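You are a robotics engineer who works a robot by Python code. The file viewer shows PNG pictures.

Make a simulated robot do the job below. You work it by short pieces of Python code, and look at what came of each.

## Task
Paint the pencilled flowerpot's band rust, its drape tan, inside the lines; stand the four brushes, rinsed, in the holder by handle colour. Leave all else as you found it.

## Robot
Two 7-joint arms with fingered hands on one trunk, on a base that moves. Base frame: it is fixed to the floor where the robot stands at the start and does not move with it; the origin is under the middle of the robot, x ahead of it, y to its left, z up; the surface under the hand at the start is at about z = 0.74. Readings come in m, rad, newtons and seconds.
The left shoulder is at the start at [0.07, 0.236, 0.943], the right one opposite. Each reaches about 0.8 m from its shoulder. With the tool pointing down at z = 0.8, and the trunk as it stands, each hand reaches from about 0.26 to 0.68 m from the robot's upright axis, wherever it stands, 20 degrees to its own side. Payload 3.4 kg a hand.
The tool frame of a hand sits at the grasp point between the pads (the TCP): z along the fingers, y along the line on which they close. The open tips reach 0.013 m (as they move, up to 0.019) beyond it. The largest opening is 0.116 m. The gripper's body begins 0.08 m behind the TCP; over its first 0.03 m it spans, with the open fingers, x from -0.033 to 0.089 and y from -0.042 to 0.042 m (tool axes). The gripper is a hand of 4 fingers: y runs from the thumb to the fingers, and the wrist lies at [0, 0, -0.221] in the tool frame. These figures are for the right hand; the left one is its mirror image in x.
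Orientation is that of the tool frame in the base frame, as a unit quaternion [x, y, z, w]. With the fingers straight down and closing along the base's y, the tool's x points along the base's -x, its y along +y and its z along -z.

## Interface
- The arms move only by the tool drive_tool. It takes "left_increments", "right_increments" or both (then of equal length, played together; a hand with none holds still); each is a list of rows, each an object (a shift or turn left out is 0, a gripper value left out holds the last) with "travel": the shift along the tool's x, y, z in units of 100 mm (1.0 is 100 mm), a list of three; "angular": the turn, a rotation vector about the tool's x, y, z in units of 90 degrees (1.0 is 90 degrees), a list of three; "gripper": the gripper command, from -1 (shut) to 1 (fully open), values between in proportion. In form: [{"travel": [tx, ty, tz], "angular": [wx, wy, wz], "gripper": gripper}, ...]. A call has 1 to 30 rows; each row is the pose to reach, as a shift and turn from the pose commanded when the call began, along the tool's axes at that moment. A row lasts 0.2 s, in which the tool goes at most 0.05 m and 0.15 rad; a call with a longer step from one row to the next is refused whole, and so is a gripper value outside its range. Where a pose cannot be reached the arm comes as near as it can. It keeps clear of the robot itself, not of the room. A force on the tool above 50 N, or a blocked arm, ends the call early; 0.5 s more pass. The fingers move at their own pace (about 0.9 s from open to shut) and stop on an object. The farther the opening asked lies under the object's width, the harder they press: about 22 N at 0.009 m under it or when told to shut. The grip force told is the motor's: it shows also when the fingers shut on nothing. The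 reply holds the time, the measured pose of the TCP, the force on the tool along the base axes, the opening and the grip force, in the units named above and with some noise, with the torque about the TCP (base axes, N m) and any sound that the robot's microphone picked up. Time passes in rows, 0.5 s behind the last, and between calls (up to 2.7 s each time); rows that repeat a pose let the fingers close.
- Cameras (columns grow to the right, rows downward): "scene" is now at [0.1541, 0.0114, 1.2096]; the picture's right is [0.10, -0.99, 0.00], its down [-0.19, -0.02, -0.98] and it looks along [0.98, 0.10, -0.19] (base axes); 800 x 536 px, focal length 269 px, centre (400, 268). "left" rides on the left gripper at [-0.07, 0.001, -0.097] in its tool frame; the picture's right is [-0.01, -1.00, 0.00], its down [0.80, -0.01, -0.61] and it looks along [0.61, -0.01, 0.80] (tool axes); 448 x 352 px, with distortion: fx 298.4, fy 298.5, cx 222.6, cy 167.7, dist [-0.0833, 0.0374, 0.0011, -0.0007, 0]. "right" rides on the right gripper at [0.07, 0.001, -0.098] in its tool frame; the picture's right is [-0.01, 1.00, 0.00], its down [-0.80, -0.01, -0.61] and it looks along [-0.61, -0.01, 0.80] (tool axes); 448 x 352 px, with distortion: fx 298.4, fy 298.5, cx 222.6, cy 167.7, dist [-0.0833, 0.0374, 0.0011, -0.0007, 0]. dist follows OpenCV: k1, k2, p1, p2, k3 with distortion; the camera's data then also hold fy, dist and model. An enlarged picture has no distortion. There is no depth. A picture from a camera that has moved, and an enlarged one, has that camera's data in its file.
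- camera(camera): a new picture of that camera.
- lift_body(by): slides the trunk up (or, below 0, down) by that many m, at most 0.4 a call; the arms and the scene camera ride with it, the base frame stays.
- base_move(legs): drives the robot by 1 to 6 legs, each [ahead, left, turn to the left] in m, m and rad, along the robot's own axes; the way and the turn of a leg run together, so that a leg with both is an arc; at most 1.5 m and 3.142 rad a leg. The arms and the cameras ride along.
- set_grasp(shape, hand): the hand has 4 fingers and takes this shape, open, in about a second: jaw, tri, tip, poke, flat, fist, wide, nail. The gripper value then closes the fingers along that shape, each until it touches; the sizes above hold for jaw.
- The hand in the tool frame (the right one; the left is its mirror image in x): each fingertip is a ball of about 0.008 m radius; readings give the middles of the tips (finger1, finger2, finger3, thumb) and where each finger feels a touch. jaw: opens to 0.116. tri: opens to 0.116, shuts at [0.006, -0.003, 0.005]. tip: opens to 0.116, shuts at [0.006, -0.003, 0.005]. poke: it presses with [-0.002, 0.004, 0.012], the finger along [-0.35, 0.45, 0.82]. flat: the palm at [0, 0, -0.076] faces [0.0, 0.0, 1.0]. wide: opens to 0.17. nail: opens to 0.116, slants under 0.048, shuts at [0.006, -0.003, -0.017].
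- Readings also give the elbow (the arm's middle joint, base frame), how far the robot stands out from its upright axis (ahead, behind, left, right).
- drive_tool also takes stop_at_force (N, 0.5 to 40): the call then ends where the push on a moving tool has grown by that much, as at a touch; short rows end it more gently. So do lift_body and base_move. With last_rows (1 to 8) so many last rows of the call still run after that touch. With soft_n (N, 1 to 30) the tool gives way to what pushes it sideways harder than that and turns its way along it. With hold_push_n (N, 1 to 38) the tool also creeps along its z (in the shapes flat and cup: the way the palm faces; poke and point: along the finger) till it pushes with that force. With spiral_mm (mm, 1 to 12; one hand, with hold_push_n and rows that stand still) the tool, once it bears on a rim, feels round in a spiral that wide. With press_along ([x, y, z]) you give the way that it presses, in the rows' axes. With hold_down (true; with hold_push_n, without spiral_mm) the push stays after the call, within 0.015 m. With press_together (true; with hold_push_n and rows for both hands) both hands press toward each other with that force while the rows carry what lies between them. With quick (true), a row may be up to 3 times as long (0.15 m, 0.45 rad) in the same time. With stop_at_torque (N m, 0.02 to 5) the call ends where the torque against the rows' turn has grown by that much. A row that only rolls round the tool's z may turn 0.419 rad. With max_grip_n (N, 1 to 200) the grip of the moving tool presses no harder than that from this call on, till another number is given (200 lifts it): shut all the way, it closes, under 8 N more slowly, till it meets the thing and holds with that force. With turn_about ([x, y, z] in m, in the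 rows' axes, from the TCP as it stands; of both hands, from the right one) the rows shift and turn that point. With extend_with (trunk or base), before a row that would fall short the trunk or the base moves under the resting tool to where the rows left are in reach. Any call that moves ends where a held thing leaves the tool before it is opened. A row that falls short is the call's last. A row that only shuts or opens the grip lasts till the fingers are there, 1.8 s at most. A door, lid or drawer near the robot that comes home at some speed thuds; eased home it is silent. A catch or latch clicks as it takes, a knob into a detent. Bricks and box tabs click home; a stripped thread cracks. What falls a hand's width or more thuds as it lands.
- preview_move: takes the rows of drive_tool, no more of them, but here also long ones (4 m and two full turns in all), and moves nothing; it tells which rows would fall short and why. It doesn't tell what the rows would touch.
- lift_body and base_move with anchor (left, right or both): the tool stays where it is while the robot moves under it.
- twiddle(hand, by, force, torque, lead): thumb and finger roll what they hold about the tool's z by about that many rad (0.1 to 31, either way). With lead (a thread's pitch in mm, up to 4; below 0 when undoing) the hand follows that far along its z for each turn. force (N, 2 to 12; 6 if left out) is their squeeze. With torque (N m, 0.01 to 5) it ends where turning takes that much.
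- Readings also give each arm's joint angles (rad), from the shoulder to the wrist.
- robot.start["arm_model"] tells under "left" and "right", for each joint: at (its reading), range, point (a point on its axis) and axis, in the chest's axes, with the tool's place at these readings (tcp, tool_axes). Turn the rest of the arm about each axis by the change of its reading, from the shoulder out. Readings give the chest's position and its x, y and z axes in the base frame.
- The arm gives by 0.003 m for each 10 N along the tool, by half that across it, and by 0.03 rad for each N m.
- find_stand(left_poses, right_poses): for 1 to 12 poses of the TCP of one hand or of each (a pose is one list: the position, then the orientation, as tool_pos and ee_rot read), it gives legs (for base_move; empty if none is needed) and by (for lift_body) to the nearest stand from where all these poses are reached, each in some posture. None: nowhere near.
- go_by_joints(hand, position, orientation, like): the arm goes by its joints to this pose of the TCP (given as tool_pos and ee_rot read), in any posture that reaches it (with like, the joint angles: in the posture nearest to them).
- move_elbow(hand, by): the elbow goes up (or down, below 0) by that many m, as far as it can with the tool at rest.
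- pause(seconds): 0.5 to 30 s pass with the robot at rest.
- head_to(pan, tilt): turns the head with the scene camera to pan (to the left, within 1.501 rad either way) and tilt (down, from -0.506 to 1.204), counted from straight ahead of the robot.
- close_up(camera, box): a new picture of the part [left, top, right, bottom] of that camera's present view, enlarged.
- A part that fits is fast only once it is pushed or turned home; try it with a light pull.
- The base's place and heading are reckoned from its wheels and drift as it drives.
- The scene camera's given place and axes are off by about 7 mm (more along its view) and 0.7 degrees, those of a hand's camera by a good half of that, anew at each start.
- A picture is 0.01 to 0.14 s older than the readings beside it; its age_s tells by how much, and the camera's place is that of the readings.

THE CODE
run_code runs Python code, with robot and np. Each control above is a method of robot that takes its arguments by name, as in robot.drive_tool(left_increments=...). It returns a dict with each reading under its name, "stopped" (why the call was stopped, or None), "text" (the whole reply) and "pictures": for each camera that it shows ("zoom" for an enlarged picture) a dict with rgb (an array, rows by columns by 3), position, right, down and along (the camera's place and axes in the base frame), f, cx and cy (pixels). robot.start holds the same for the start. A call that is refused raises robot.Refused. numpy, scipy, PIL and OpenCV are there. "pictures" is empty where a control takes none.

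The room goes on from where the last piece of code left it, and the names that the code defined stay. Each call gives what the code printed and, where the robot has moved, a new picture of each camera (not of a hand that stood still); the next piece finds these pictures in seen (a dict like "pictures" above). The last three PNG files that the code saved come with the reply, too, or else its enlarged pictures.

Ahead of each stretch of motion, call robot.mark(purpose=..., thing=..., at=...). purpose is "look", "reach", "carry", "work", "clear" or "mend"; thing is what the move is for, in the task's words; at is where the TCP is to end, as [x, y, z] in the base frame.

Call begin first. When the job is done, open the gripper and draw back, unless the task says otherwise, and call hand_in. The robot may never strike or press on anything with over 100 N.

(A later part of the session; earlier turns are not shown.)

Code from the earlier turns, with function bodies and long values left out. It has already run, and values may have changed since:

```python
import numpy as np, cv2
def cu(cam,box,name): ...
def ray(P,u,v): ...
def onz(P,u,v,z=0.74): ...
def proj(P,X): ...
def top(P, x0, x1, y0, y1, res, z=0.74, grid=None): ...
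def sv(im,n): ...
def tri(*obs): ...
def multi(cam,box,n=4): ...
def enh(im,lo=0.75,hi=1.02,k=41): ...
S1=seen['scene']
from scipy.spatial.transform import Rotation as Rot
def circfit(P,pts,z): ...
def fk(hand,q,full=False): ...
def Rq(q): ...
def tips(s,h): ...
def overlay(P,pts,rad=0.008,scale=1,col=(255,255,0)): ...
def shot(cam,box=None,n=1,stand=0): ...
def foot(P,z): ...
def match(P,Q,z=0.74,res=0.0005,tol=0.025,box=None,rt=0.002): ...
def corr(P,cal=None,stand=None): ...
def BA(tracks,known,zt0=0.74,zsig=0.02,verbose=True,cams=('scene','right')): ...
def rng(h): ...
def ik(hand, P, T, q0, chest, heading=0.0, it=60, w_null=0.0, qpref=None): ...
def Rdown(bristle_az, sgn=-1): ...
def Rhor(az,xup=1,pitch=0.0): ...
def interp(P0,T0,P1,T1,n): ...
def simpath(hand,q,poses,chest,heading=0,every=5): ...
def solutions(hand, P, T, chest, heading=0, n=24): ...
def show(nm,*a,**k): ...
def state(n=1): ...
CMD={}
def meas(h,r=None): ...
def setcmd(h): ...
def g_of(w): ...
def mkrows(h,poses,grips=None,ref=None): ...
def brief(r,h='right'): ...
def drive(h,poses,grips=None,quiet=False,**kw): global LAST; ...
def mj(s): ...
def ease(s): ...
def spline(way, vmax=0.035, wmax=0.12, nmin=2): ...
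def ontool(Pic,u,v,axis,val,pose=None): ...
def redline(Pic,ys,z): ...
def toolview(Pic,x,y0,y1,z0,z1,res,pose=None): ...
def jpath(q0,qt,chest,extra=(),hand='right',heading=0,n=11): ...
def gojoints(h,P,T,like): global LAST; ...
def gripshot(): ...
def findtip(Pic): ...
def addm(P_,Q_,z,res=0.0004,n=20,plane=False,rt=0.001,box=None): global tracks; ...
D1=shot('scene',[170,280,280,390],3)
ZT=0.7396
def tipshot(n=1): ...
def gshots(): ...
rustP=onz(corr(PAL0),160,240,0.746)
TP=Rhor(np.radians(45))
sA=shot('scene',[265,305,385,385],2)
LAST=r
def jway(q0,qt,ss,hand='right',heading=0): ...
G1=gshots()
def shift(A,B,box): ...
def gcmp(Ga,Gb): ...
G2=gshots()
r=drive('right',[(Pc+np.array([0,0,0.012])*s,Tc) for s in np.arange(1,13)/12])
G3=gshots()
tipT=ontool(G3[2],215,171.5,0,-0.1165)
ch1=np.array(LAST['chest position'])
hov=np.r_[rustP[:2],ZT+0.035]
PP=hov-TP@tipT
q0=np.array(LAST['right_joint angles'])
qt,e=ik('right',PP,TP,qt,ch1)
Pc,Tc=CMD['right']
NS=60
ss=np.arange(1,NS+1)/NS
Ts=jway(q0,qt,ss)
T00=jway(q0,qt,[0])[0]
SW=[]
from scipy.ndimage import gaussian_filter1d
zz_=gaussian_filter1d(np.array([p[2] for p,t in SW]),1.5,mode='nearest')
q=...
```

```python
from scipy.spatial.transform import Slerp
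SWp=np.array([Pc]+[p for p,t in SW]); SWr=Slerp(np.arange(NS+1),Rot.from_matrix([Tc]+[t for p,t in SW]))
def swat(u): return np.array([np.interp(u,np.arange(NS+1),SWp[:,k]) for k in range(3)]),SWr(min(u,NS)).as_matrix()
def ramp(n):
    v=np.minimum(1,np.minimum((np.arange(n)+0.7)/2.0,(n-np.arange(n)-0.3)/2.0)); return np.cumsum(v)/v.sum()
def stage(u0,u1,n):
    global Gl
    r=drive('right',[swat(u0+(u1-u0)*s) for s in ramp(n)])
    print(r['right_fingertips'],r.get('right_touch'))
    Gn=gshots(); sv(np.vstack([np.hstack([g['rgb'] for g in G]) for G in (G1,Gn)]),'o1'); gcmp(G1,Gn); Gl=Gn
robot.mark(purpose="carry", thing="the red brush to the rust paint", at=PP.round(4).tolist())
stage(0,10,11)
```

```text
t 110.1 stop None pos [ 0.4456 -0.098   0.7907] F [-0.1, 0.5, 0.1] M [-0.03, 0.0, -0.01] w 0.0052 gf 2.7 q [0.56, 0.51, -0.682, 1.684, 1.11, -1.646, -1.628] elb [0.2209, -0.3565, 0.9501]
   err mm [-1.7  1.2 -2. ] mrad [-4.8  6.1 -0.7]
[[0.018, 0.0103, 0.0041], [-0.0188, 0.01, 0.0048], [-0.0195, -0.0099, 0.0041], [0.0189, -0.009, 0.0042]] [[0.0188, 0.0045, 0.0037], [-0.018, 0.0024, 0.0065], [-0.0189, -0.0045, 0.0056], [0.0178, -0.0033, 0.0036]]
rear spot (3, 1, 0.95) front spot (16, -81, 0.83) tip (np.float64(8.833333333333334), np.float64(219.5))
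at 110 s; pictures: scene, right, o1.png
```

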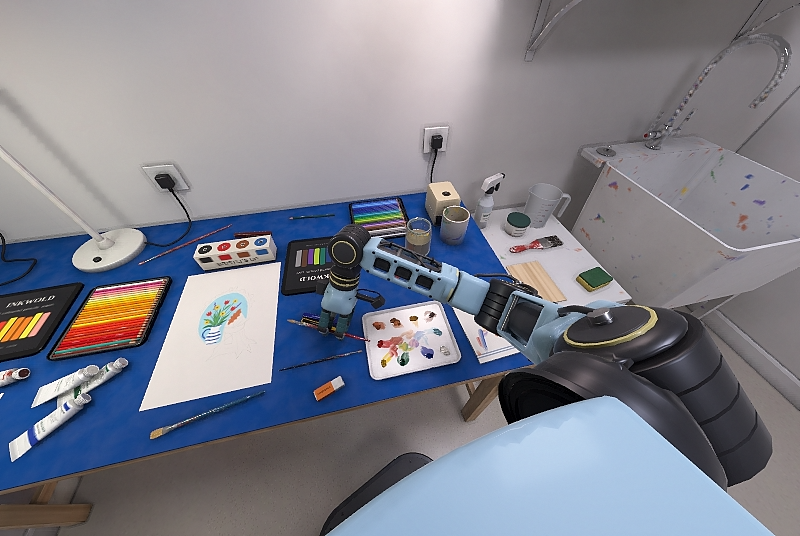

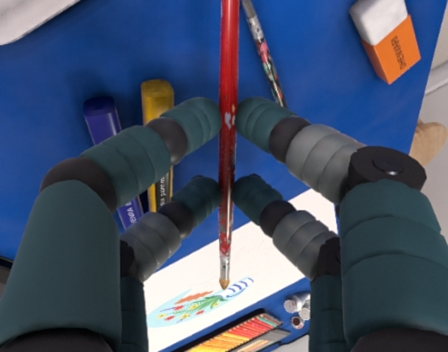

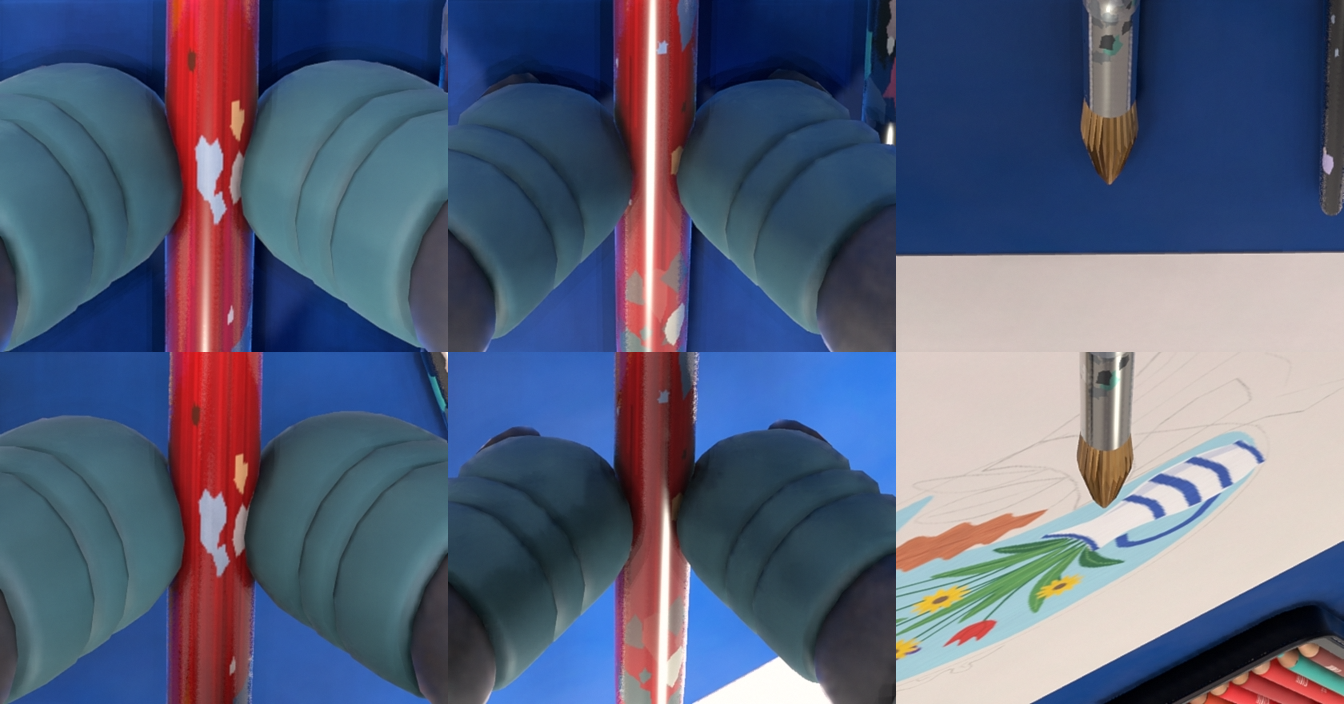

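```python
Pc,Tc=CMD['right']
TB=Rdown(np.radians(12.1)); PB=np.array([0.5116,-0.1952,0.7570])
path=spline([(Pc,Tc),(PB+[-0.004,0.006,0.028],TB),(PB+[0,0,0.016],TB)],vmax=0.012,wmax=0.06); print(len(path))
for p,t in path[::3]: print((p+t@tipT).round(3),(p+t@[0.085,0,0]).round(3))
robot.mark(purpose="mend", thing="the red brush", at=PB.round(4).tolist())
r=drive('right',path)
print(r['right_fingertips'],r.get('right_touch'))
Gn=gshots(); sv(np.vstack([np.hstack([g['rgb'] for g in G]) for G in (Gl,Gn)]),'o1')
```

```text
15
[ 0.533 -0.02   0.803] [ 0.387 -0.158  0.777]
[ 0.56  -0.057  0.795] [ 0.398 -0.176  0.782]
[ 0.586 -0.097  0.787] [ 0.408 -0.191  0.785]
[ 0.608 -0.135  0.779] [ 0.417 -0.202  0.786]
[ 0.623 -0.167  0.77 ] [ 0.426 -0.21   0.782]
t 113.8 stop stopped in row 15 (right hand): the held thing left the tool; the commanded pose is now the measured one pos [ 0.509  -0.1949  0.7724] F [0.0, -0.5, -0.3] M [0.01, 0.01, 0.05] w 0.0 gf 3.2 q [0.695, 0.497, -0.752, 1.487, 0.794, -1.731, -1.182] elb [0.2468, -0.3491, 0.965]
   err mm [-2.6  0.3 -0.6] mrad [-2.2  1.8  1.3]
[[0.0189, 0.0071, 0.0043], [-0.0192, 0.0067, 0.0061], [-0.0193, -0.0071, 0.0051], [0.0186, -0.007, 0.0045]] None
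at 114 s; pictures: scene, right, o1.png
```

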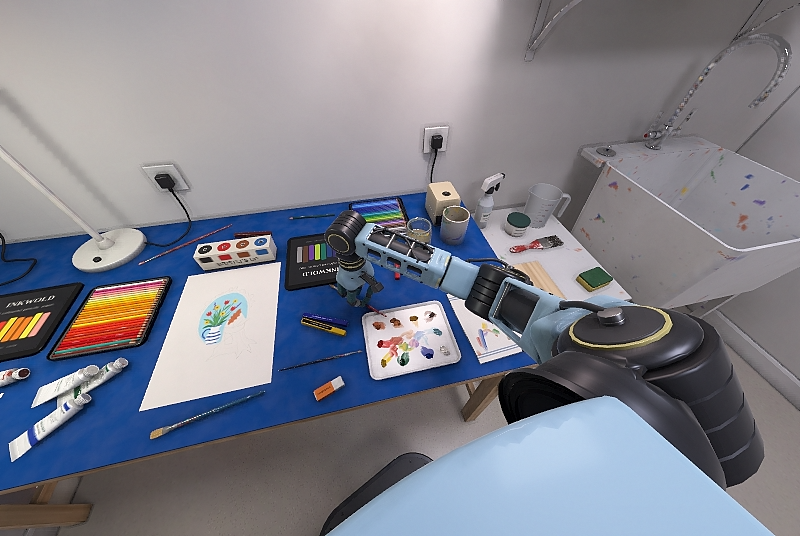

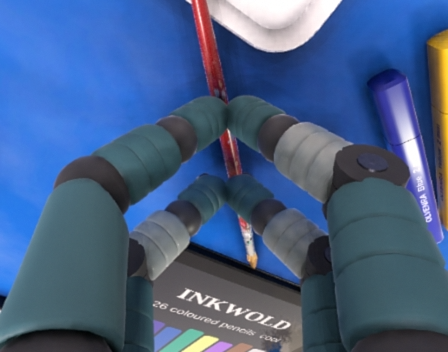

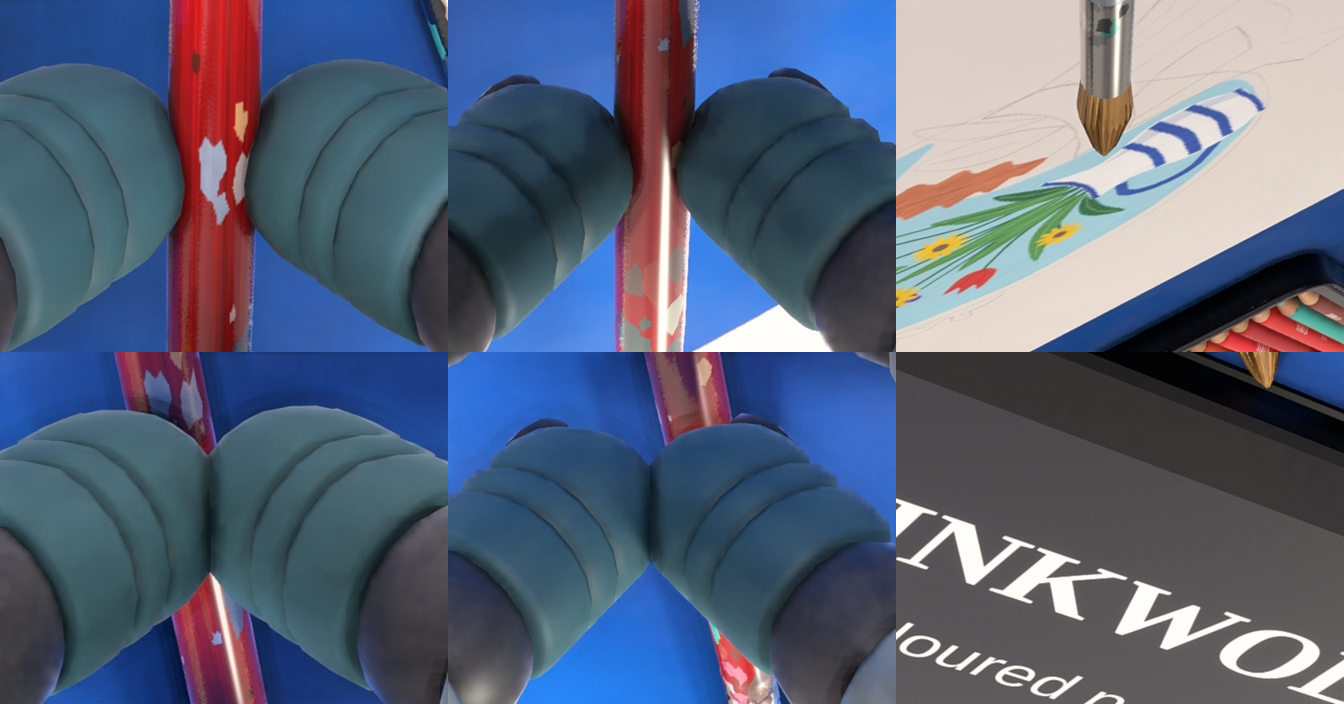

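```python
sC=shot('scene',[270,220,440,380],2)
a=top(corr(sA if False else sC),0.38,0.88,-0.36,0.02,0.0006,0.748,grid=0.04); b=top(corr(D1 if False else S1),0.38,0.88,-0.36,0.02,0.0006,0.748,grid=0.04)
sv(np.hstack([a,b]),'o1')
e3=shot('scene',[315,265,400,340],2); sv(e3['rgb'],'o2')
e4=shot('right',[130,200,340,352]); e5=shot('right',[130,0,300,134]); sv(np.hstack([e4['rgb'],e5['rgb']]),'o3')
```

```text
at 114 s; pictures: o1.png, o2.png, o3.png
```

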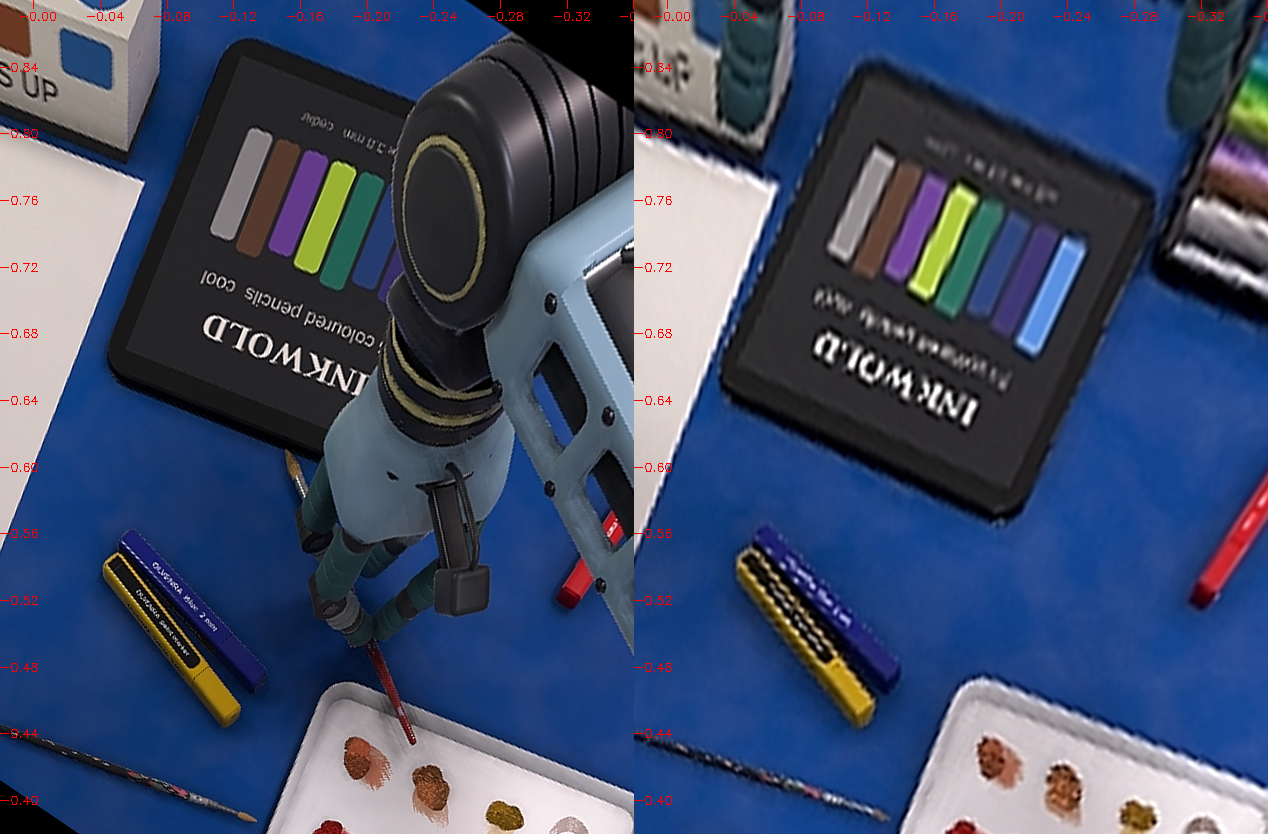

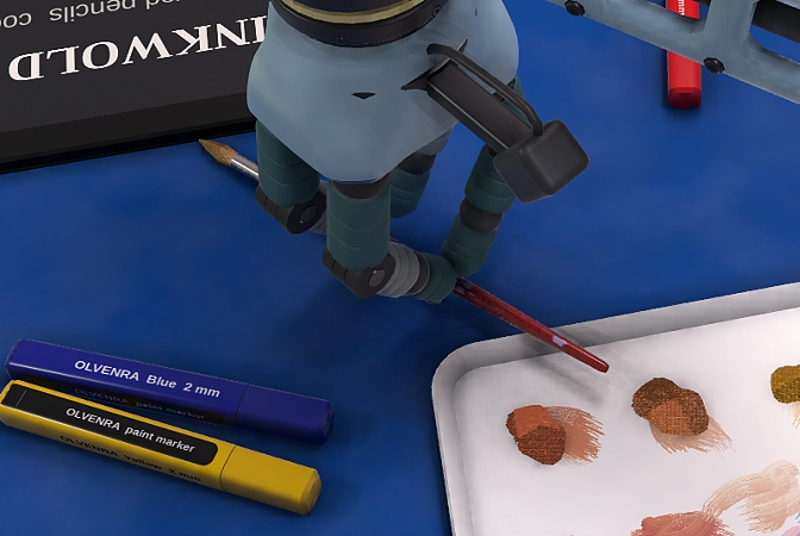

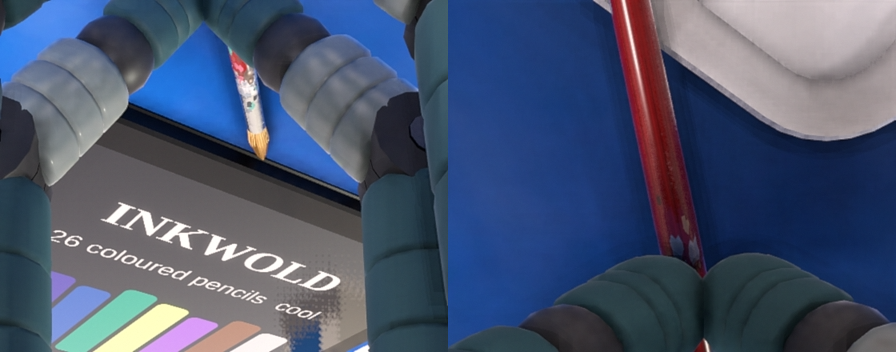

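```python
A,e=tri((corr(e4),263,160),(corr(e3),198,140)); print('tip',A,e)
A=onz(corr(e4),263,160,0.7435); A2=onz(corr(e3),198,140,0.7435); En=onz(corr(e3),607,368,0.7545); B=onz(corr(e5),640-448,110,0.752); print(A,A2,En,B,np.linalg.norm(A2-En))
A=(A+A2)/2
d=(A-B)[:2]; d/=np.linalg.norm(d); az=np.arctan2(d[1],d[0]); print(np.degrees(az))
G=np.r_[A[:2]-0.116*d,0.7545]
Pc,Tc=CMD['right']; TG=Rdown(az)
robot.mark(purpose="mend", thing="the red brush", at=G.round(4).tolist())
H=G+[0,0,0.014]
r=drive('right',[(Pc+(H-Pc)*s,Tc@Rot.from_rotvec(Rot.from_matrix(Tc.T@TG).as_rotvec()*s).as_matrix()) for s in (0.1,0.4,0.8,1)],g_of(0.016))
b1=shot('right',[175,225,275,304]); b2=shot('right',[160,0,290,102])
sv(cv2.resize(np.hstack([b1['rgb'],b2['rgb']]),None,fx=1.5,fy=1.5,interpolation=cv2.INTER_CUBIC),'o1')
```

```text
tip [ 0.6158 -0.1522  0.7416] [0.0005, 0.0005]
[ 0.61378327 -0.15329642  0.7435    ] [ 0.61368705 -0.1515574   0.7435    ] [ 0.43033817 -0.22652254  0.7545    ] [ 0.47027105 -0.21306977  0.752     ] 0.19838745958730364
22.913977781313626
t 115.1 stop None pos [ 0.5079 -0.1979  0.768 ] F [-0.2, -0.2, -0.9] M [-0.02, -0.03, -0.01] w 0.0171 gf 0.0 q [0.7, 0.527, -0.78, 1.497, 0.822, -1.707, -1.358] elb [0.2426, -0.3544, 0.9706]
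   err mm [ 1.  -0.3 -0.5] mrad [ 0.4 -2.  -1.2]
at 115 s; pictures: scene, right, o1.png
```

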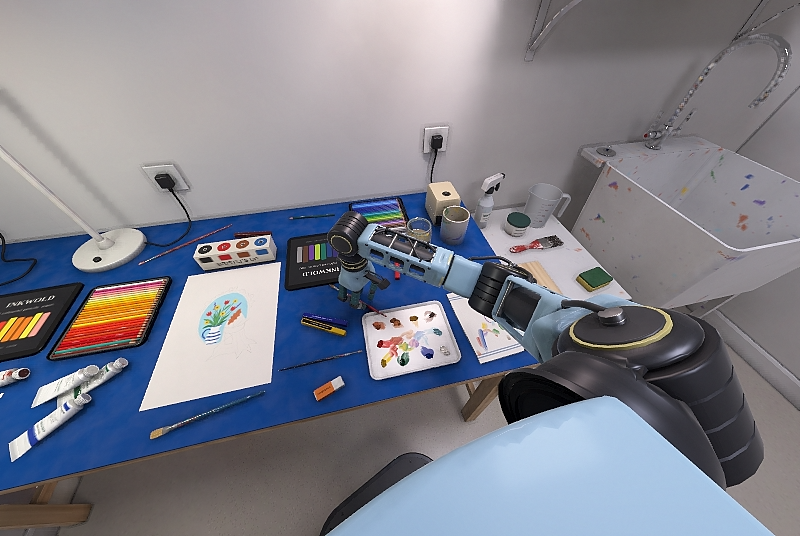

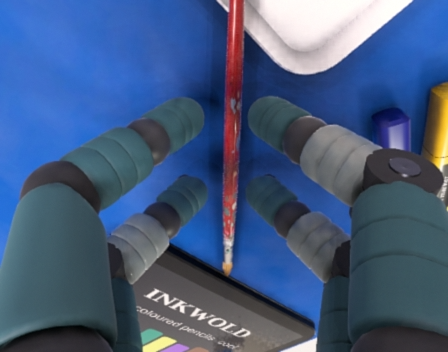

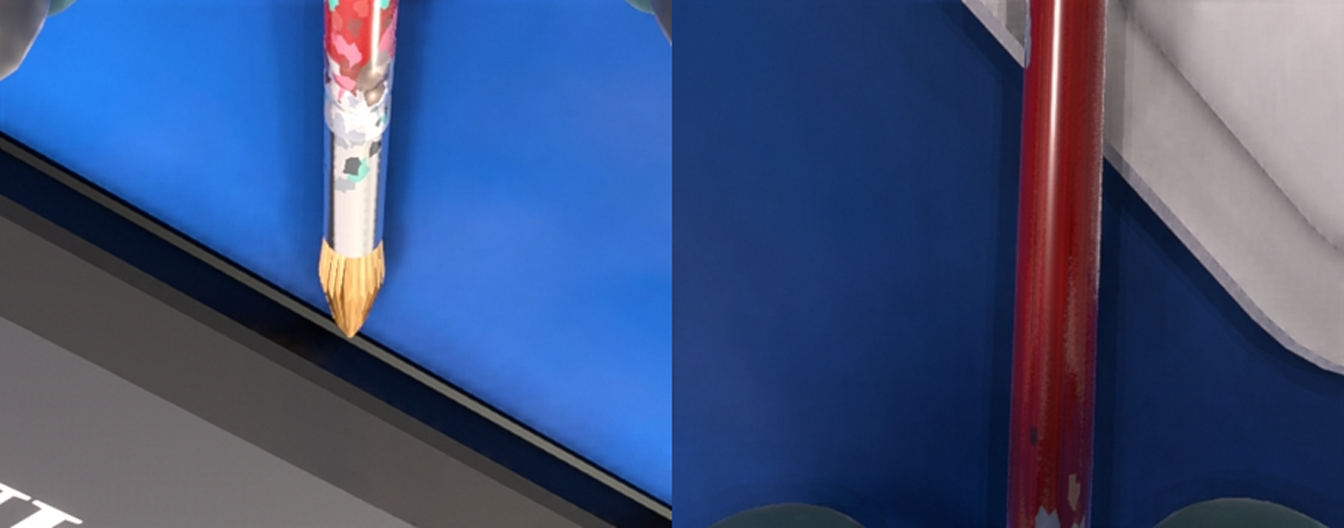

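```python
P,T=meas('right')
A=onz(corr(b1),350/1.5,338/1.5,0.7435); B=onz(corr(b2),(1057-672)/1.5,300/1.5,0.7515); print(T.T@(A-P),T.T@(B-P))
d=(A-B)[:2]; d/=np.linalg.norm(d); az=np.arctan2(d[1],d[0]); print(np.degrees(az))
G=np.r_[A[:2]-0.117*d,0.7545]
Pc,Tc=CMD['right']; bias=P-Pc
TG=Rdown(az)@Rot.from_rotvec([0,np.radians(2.5),0]).as_matrix(); Gc=G-bias*0.7+[0,0,0.0008]
zs=[0.011,0.008,0.005,0.003,0.002,0.001,0,-0.001,-0.002,-0.003,-0.004]
path=[(np.r_[Pc[:2]+(Gc-Pc)[:2]*min(1,(i+1)/2),Gc[2]+z],TG) for i,z in enumerate(zs)]
r=drive('right',path,None,stop_at_force=2.5)
print(r['right_fingertips'],r.get('right_touch'))
G0=gshots()
Pc,Tc=CMD['right']
r=drive('right',[(Pc,Tc)]*3,-1,max_grip_n=3)
print(r['right_fingertips'],r.get('right_touch'))
G1=gshots(); sv(np.vstack([np.hstack([g['rgb'] for g in G]) for G in (G0,G1)]),'o1')
```

```text
[-0.11394059  0.00075702  0.02472316] [0.03770549 0.00307584 0.01642488]
21.967475351670934
t 118.0 stop stopped in row 11 (right hand): the force on the tool changed by as much as was asked; the commanded pose now lies on the row's line, as far along as the tool got pos [ 0.5043 -0.1973  0.7547] F [0.1, -0.2, 2.5] M [0.01, -0.08, 0.02] w 0.0168 gf 0.0 q [0.707, 0.496, -0.798, 1.429, 0.817, -1.71, -1.356] elb [0.2479, -0.3489, 0.9654]
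   err mm [ 0.9 -0.8  3.1] mrad [ 4.   1.9 -1.3]
[[0.0186, 0.0153, 0.004], [-0.0194, 0.0165, 0.0039], [-0.0189, -0.0161, 0.0036], [0.0189, -0.0158, 0.0039]] [None, None, [-0.0236, -0.0173, 0.0142], None]
t 119.3 stop None pos [ 0.5043 -0.1959  0.7534] F [-0.4, -0.5, 2.7] M [0.02, -0.07, 0.02] w 0.0058 gf 2.9 q [0.709, 0.494, -0.799, 1.429, 0.817, -1.71, -1.356] elb [0.2479, -0.3489, 0.9654]
   err mm [ 0.   1.4 -1.3] mrad [0. 0. 0.]
[[0.0194, 0.0094, 0.0051], [-0.0187, 0.0094, 0.005], [-0.0192, -0.0098, 0.0052], [0.0192, -0.0115, 0.0039]] [[0.0168, 0.003, 0.0044], [-0.0193, 0.0049, 0.0067], [-0.0206, -0.004, 0.0069], [0.0187, -0.0044, 0.0039]]
at 119 s; pictures: scene, right, o1.png
```

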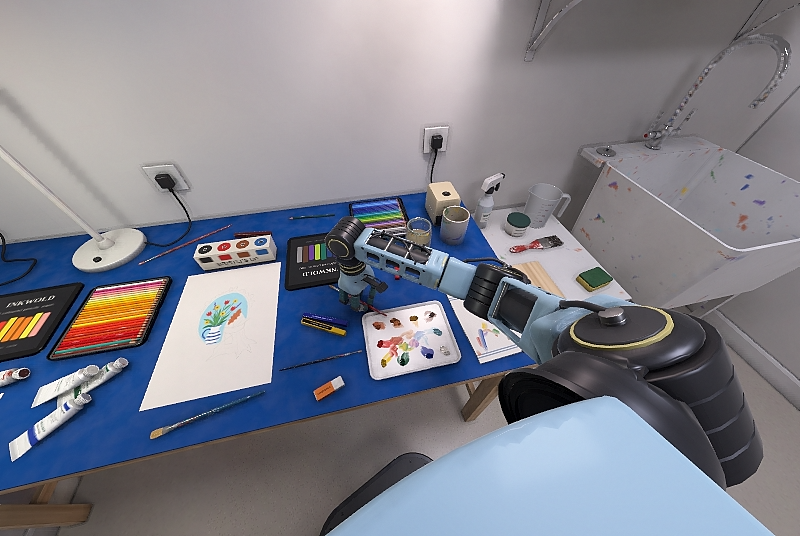

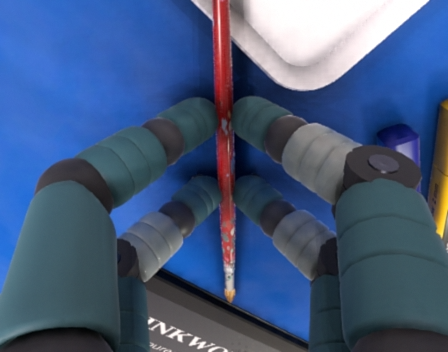

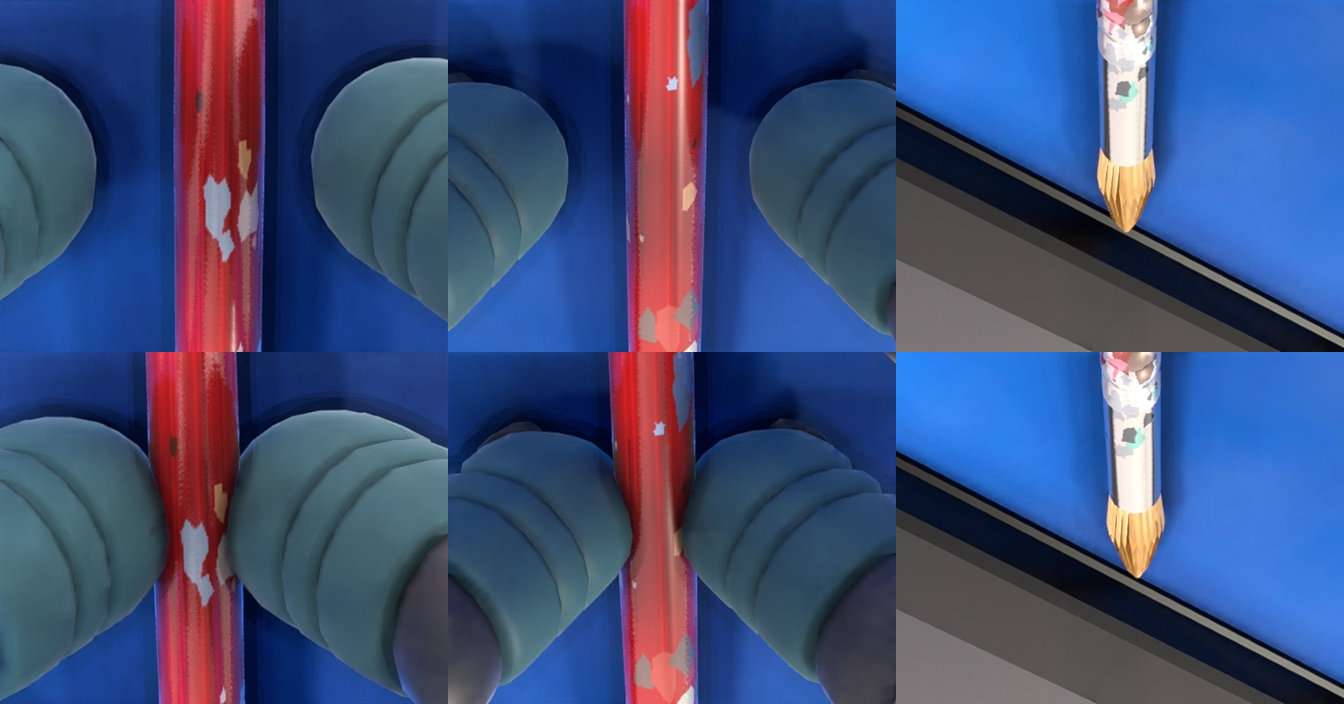

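```python
Pc,Tc=CMD['right']
TB=Rdown(np.radians(7.4)); PB=np.array([0.5217,-0.207,0.7572])
way=[(Pc,Tc),(Pc+[0,0,0.014],Rdown(az)),(PB+[0,0,0.013],TB)]
path=interp(*way[0],*way[1],4)+spline(way[1:],vmax=0.005,wmax=0.04)
print(len(path))
r=drive('right',path)
print(r['right_fingertips'],r.get('right_touch'))
G2=gshots(); sv(np.vstack([np.hstack([g['rgb'] for g in G]) for G in (G1,G2)]),'o1')
```

```text
13
t 122.5 stop None pos [ 0.5214 -0.2074  0.7694] F [0.3, -0.8, -0.5] M [-0.03, -0.02, 0.01] w 0.0057 gf 3.0 q [0.709, 0.494, -0.735, 1.428, 0.787, -1.712, -1.15] elb [0.2485, -0.3498, 0.9692]
   err mm [-0.3 -0.4 -0.8] mrad [-1.9 -2.1  0.9]
[[0.0187, 0.0093, 0.0054], [-0.0187, 0.0094, 0.005], [-0.0192, -0.0098, 0.0052], [0.0192, -0.0115, 0.0039]] [[0.0178, 0.0031, 0.005], [-0.0189, 0.0036, 0.0048], [-0.0189, -0.0041, 0.0052], [0.0191, -0.0048, 0.0043]]
at 122 s; pictures: scene, right, o1.png
```

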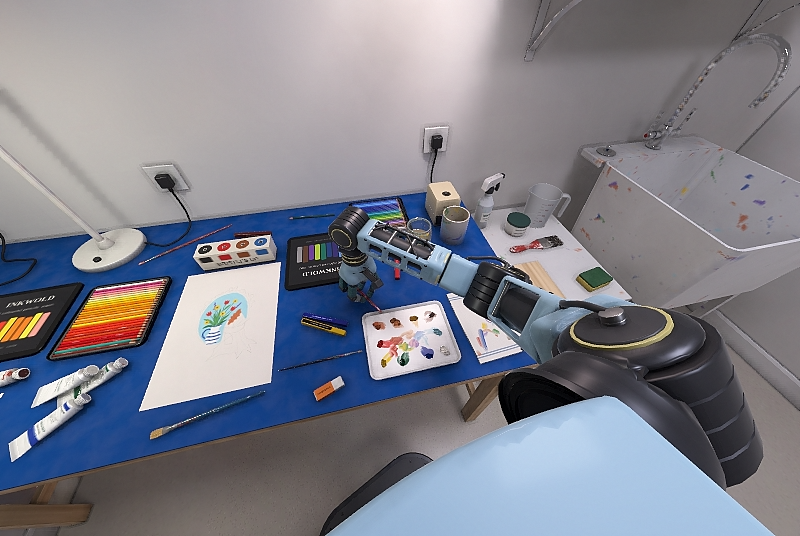

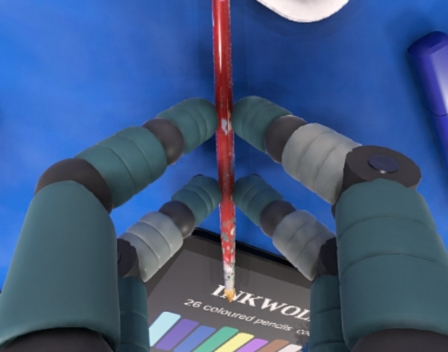

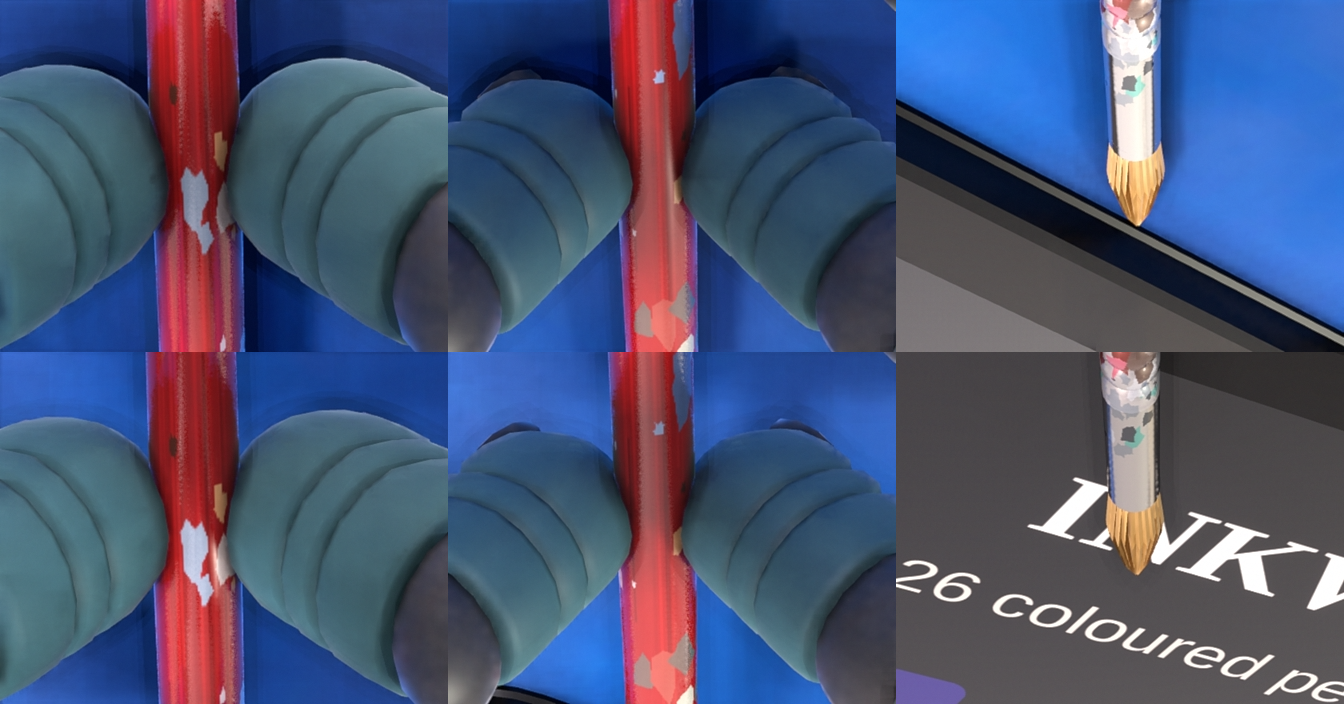

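```python
tipT=ontool(G2[2],241,222,0,-0.119); print(tipT)
def Rbp(b,p): return Rdown(b)@Rot.from_rotvec([0,p,0]).as_matrix()
print(Rbp(np.radians(-135),np.pi/2).round(2),Rhor(np.radians(45)).round(2))
Pc,Tc=CMD['right']; ch1=np.array(LAST['chest position'])
TP=Rhor(np.radians(50)); hov=np.r_[rustP[:2],ZT+0.03]; PP=hov-TP@tipT
from scipy.interpolate import PchipInterpolator
NS=60; ss=np.arange(1,NS+1)/NS
fb=PchipInterpolator([0,0.3,0.6,1],np.radians([7.4,-45,-92,-130])); fp=PchipInterpolator([0,0.2,0.4,0.7,1],np.radians([0,0,16,52,90]))
fx=PchipInterpolator([0,0.3,0.7,1],[[Pc[0],Pc[1]],[0.505,-0.205],[0.47,-0.16],PP[:2]])
SW=[]
for s in ss:
    t=Rbp(fb(s),fp(s)); p=np.r_[fx(s),0]
    low=min((t@tipT)[2],(t@[0.085,0,0.003])[2],(t@[-0.019,0,0.015])[2]-0.002)
    p[2]=max(Pc[2],ZT+0.018+0.012*min(1,s*8)-low); SW.append([p,t])
zz_=gaussian_filter1d(np.array([p[2] for p,t in SW]),1.0,mode='nearest')
for i in range(NS): SW[i][0][2]=zz_[i]
q=np.array(LAST['right_joint angles'])
for i,(p,t) in enumerate(SW):
    q,e=ik('right',p,t,q,ch1)
    if i%6==5 or i==0: print(i,p.round(3),q.round(2),round(e,4),'tip',(p+t@tipT).round(3),'end',(p+t@[0.085,0,0.004]).round(3),round(Rot.from_matrix(SW[max(i-1,0)][1].T@t).magnitude(),3),(fk('right',q,True)[2][3]+ch1).round(2))
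```

```text
[-0.119       0.0024792   0.00660382]
[[ 0.    0.71  0.71]
 [ 0.   -0.71  0.71]
 [ 1.    0.   -0.  ]] [[ 0.    0.71  0.71]
 [ 0.   -0.71  0.71]
 [ 1.    0.   -0.  ]]
0 [ 0.521 -0.207  0.777] [ 0.71  0.49 -0.73  1.43  0.79 -1.73 -1.1 ] 0.0001 tip [ 0.639 -0.196  0.77 ] end [ 0.436 -0.213  0.773] 0.0 [ 0.25 -0.35  0.97]
5 [ 0.517 -0.207  0.784] [ 0.69  0.48 -0.68  1.46  0.76 -1.77 -0.84] 0.0 tip [ 0.634 -0.226  0.778] end [ 0.433 -0.191  0.78 ] 0.052 [ 0.25 -0.35  0.97]
11 [ 0.511 -0.206  0.787] [ 0.65  0.46 -0.62  1.5   0.72 -1.81 -0.55] 0.0 tip [ 0.617 -0.26   0.78 ] end [ 0.436 -0.166  0.783] 0.05 [ 0.24 -0.34  0.96]
17 [ 0.505 -0.205  0.789] [ 0.63  0.42 -0.54  1.46  0.75 -1.86 -0.31] 0.0001 tip [ 0.59  -0.287  0.771] end [ 0.445 -0.145  0.794] 0.055 [ 0.24 -0.33  0.95]
23 [ 0.498 -0.197  0.809] [ 0.61  0.39 -0.39  1.44  0.86 -1.92 -0.07] 0.0 tip [ 0.553 -0.295  0.77 ] end [ 0.459 -0.124  0.828] 0.057 [ 0.24 -0.33  0.95]
29 [ 0.49  -0.182  0.829] [ 0.51  0.36 -0.22  1.53  0.95 -1.92  0.18] 0.0 tip [ 0.514 -0.282  0.77 ] end [ 0.474 -0.106  0.864] 0.057 [ 0.22 -0.33  0.93]
35 [ 0.481 -0.167  0.85 ] [ 0.36  0.28 -0.01  1.68  1.02 -1.88  0.36] 0.0 tip [ 0.48  -0.255  0.77 ] end [ 0.483 -0.099  0.901] 0.052 [ 0.19 -0.31  0.91]
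41 [ 0.47  -0.16   0.867] [ 0.19  0.17  0.17  1.84  1.08 -1.79  0.45] 0.0 tip [ 0.456 -0.227  0.77 ] end [ 0.483 -0.106  0.932] 0.049 [ 0.15 -0.29  0.89]
47 [ 0.456 -0.165  0.88 ] [ 0.01  0.04  0.34  1.98  1.16 -1.68  0.43] 0.0 tip [ 0.44  -0.207  0.77 ] end [ 0.473 -0.128  0.955] 0.046 [ 0.1  -0.26  0.87]
53 [ 0.439 -0.178  0.887] [-0.14 -0.11  0.47  2.06  1.29 -1.57  0.32] 0.0 tip [ 0.43  -0.196  0.77 ] end [ 0.451 -0.158  0.969] 0.044 [ 0.06 -0.22  0.87]
59 [ 0.419 -0.197  0.889] [-0.24 -0.24  0.59  2.03  1.5  -1.51  0.13] 0.0 tip [ 0.425 -0.194  0.77 ] end [ 0.422 -0.194  0.974] 0.042 [ 0.03 -0.19  0.88]
at 122 s; pictures: none, as the robot has not moved
```

```python
SWp=np.array([Pc]+[p for p,t in SW]); SWr=Slerp(np.arange(NS+1),Rot.from_matrix([Tc]+[t for p,t in SW]))
Gref=G2
def stage(u0,u1,n):
    global Gl
    r=drive('right',[swat(u0+(u1-u0)*s) for s in ramp(n)])
    print(r['right_fingertips'],r.get('right_touch'))
    Gn=gshots(); sv(np.vstack([np.hstack([g['rgb'] for g in G]) for G in (Gref,Gn)]),'o1'); Gl=Gn
    print('rear',shift(Gref[0],Gn[0],(172,120,226,260)),'front',shift(Gref[1],Gn[1],(195,60,228,95)),'tip',shift(Gref[2],Gn[2],(212,130,268,226)))
robot.mark(purpose="carry", thing="the red brush to the rust paint", at=PP.round(4).tolist())
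stage(0,14,15)
```

```text
t 126.0 stop None pos [ 0.5076 -0.2064  0.786 ] F [-0.9, -0.1, -0.7] M [0.0, -0.01, 0.01] w 0.0043 gf 3.0 q [0.632, 0.443, -0.593, 1.515, 0.698, -1.833, -0.463] elb [0.2385, -0.3376, 0.9516]
   err mm [-1.7 -0.7 -0.9] mrad [-4.3 -1.3  6. ]
[[0.0187, 0.0093, 0.0054], [-0.0187, 0.0094, 0.005], [-0.0192, -0.0098, 0.0052], [0.0186, -0.0112, 0.0045]] [[0.0175, 0.0018, 0.0053], [-0.0184, 0.0042, 0.0047], [-0.0182, -0.0042, 0.0054], [0.0197, -0.0036, 0.0052]]
rear (-4, -2, 0.73) front (-2, -1, 0.98) tip (5, 6, 0.63)
at 126 s; pictures: scene, right, o1.png
```

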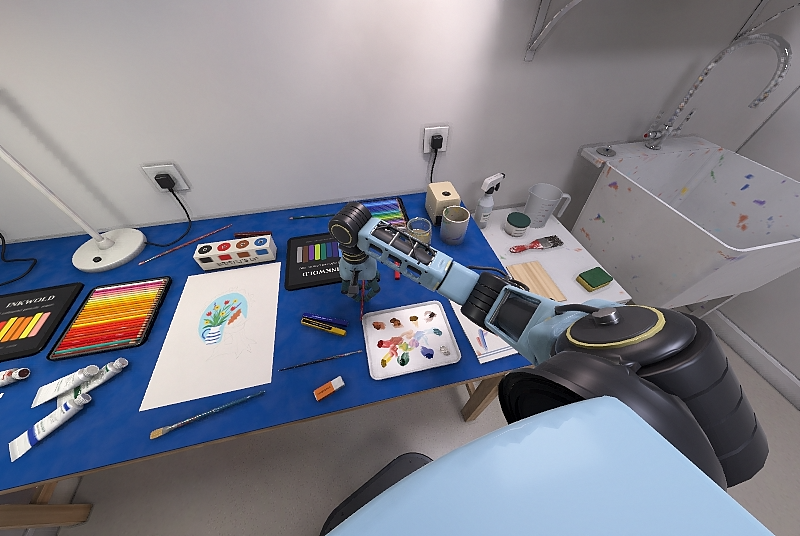

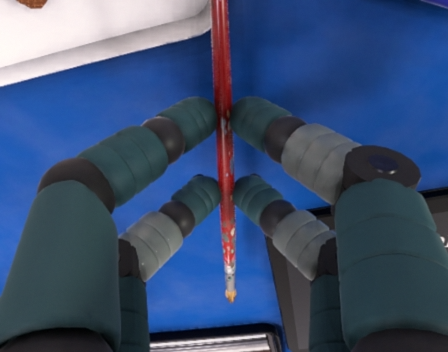

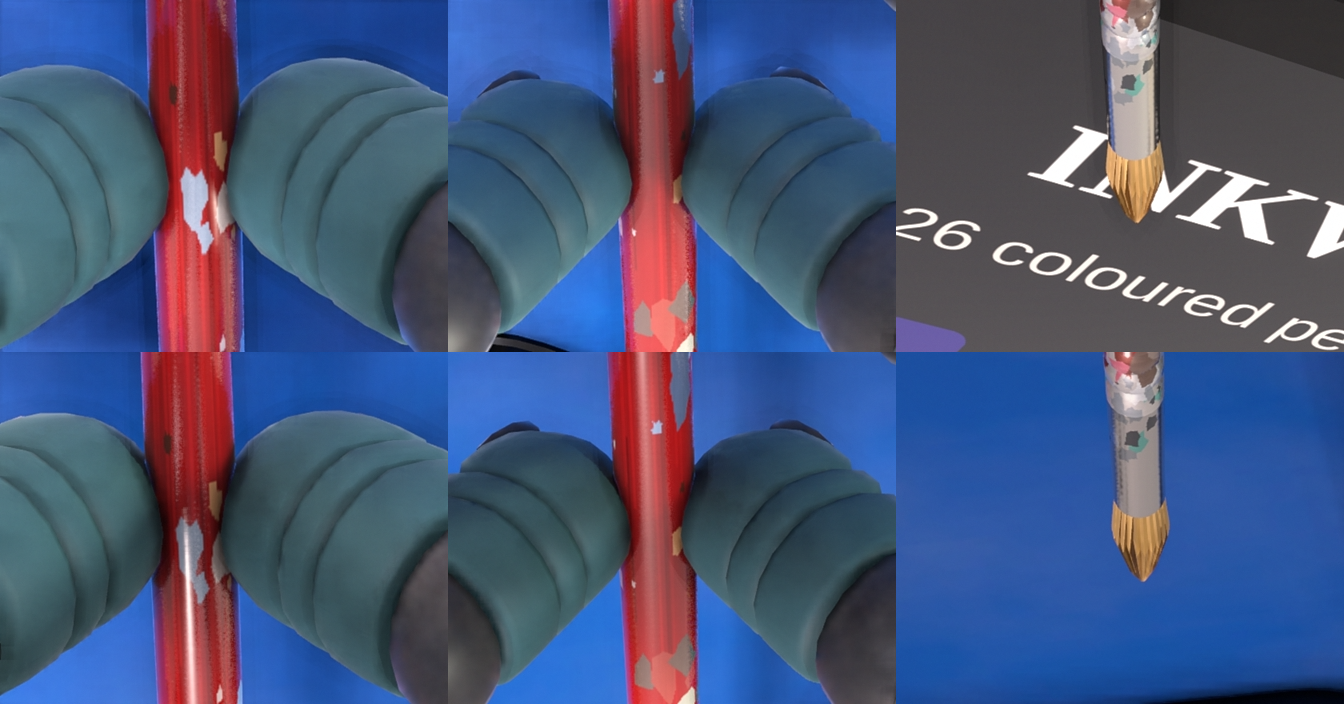

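```python
stage(14,29,17)
```

```text
t 129.8 stop None pos [ 0.4915 -0.184   0.8259] F [0.0, -0.1, 0.5] M [0.01, -0.02, 0.02] w 0.0044 gf 3.4 q [0.604, 0.534, -0.45, 1.524, 1.145, -1.791, 0.234] elb [0.2274, -0.3629, 0.958]
   err mm [0.1 0.7 0.3] mrad [-9.6 -1.2  5.2]
[[0.019, 0.0092, 0.0041], [-0.0187, 0.0094, 0.005], [-0.0192, -0.0098, 0.0052], [0.0186, -0.0112, 0.0045]] [[0.0178, 0.0035, 0.0039], [-0.0194, 0.0046, 0.005], [-0.0181, -0.003, 0.0051], [0.0188, -0.004, 0.0052]]
rear (0, -1, 0.77) front (-60, 255, 0.87) tip (165, 68, 0.62)
at 130 s; pictures: scene, right, o1.png
```

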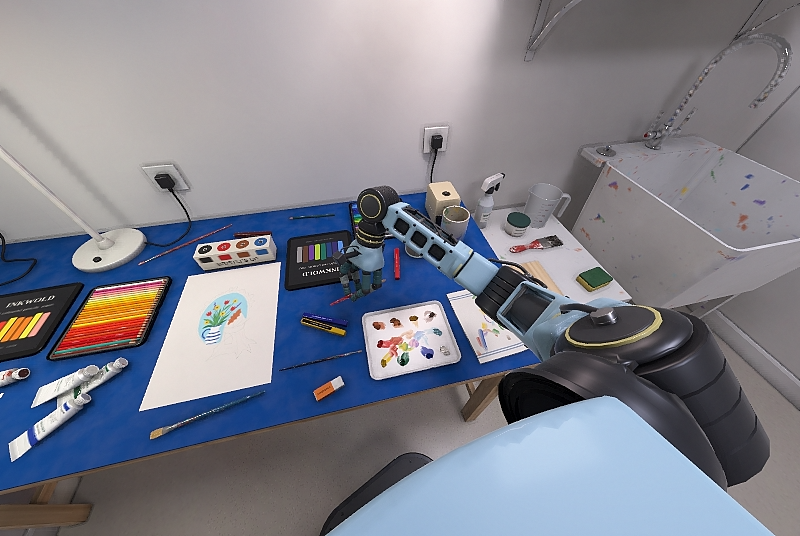

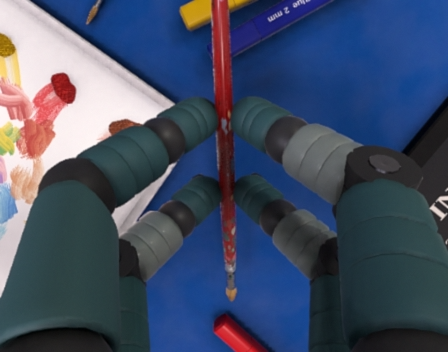

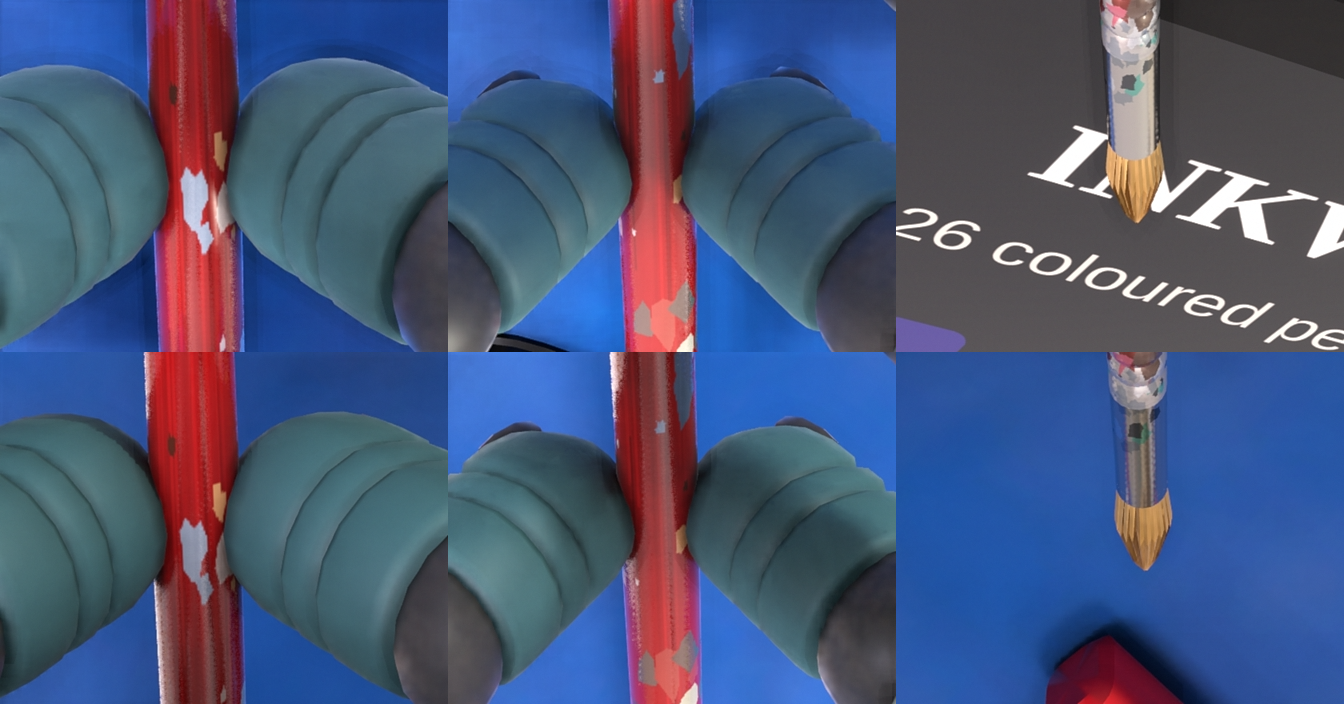

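```python
stage(29,44,17)
```

```text
t 133.7 stop None pos [ 0.4645 -0.161   0.8717] F [-0.3, 0.1, -0.5] M [0.01, 0.0, -0.01] w 0.0071 gf 2.7 q [0.082, 0.48, 0.024, 1.902, 1.374, -1.449, 0.564] elb [0.1145, -0.3618, 0.9051]
   err mm [-1.3 -0.5 -0.3] mrad [-2.9  0.  -1.3]
[[0.019, 0.0092, 0.0041], [-0.0184, 0.0095, 0.0037], [-0.0191, -0.0103, 0.004], [0.0191, -0.0104, 0.0039]] [[0.0185, 0.003, 0.004], [-0.0189, 0.0036, 0.0044], [-0.0184, -0.005, 0.0045], [0.0192, -0.0037, 0.0042]]
rear (1, 2, 0.86) front (-46, 102, 0.88) tip (28, -120, 0.3)
at 134 s; pictures: scene, right, o1.png
```

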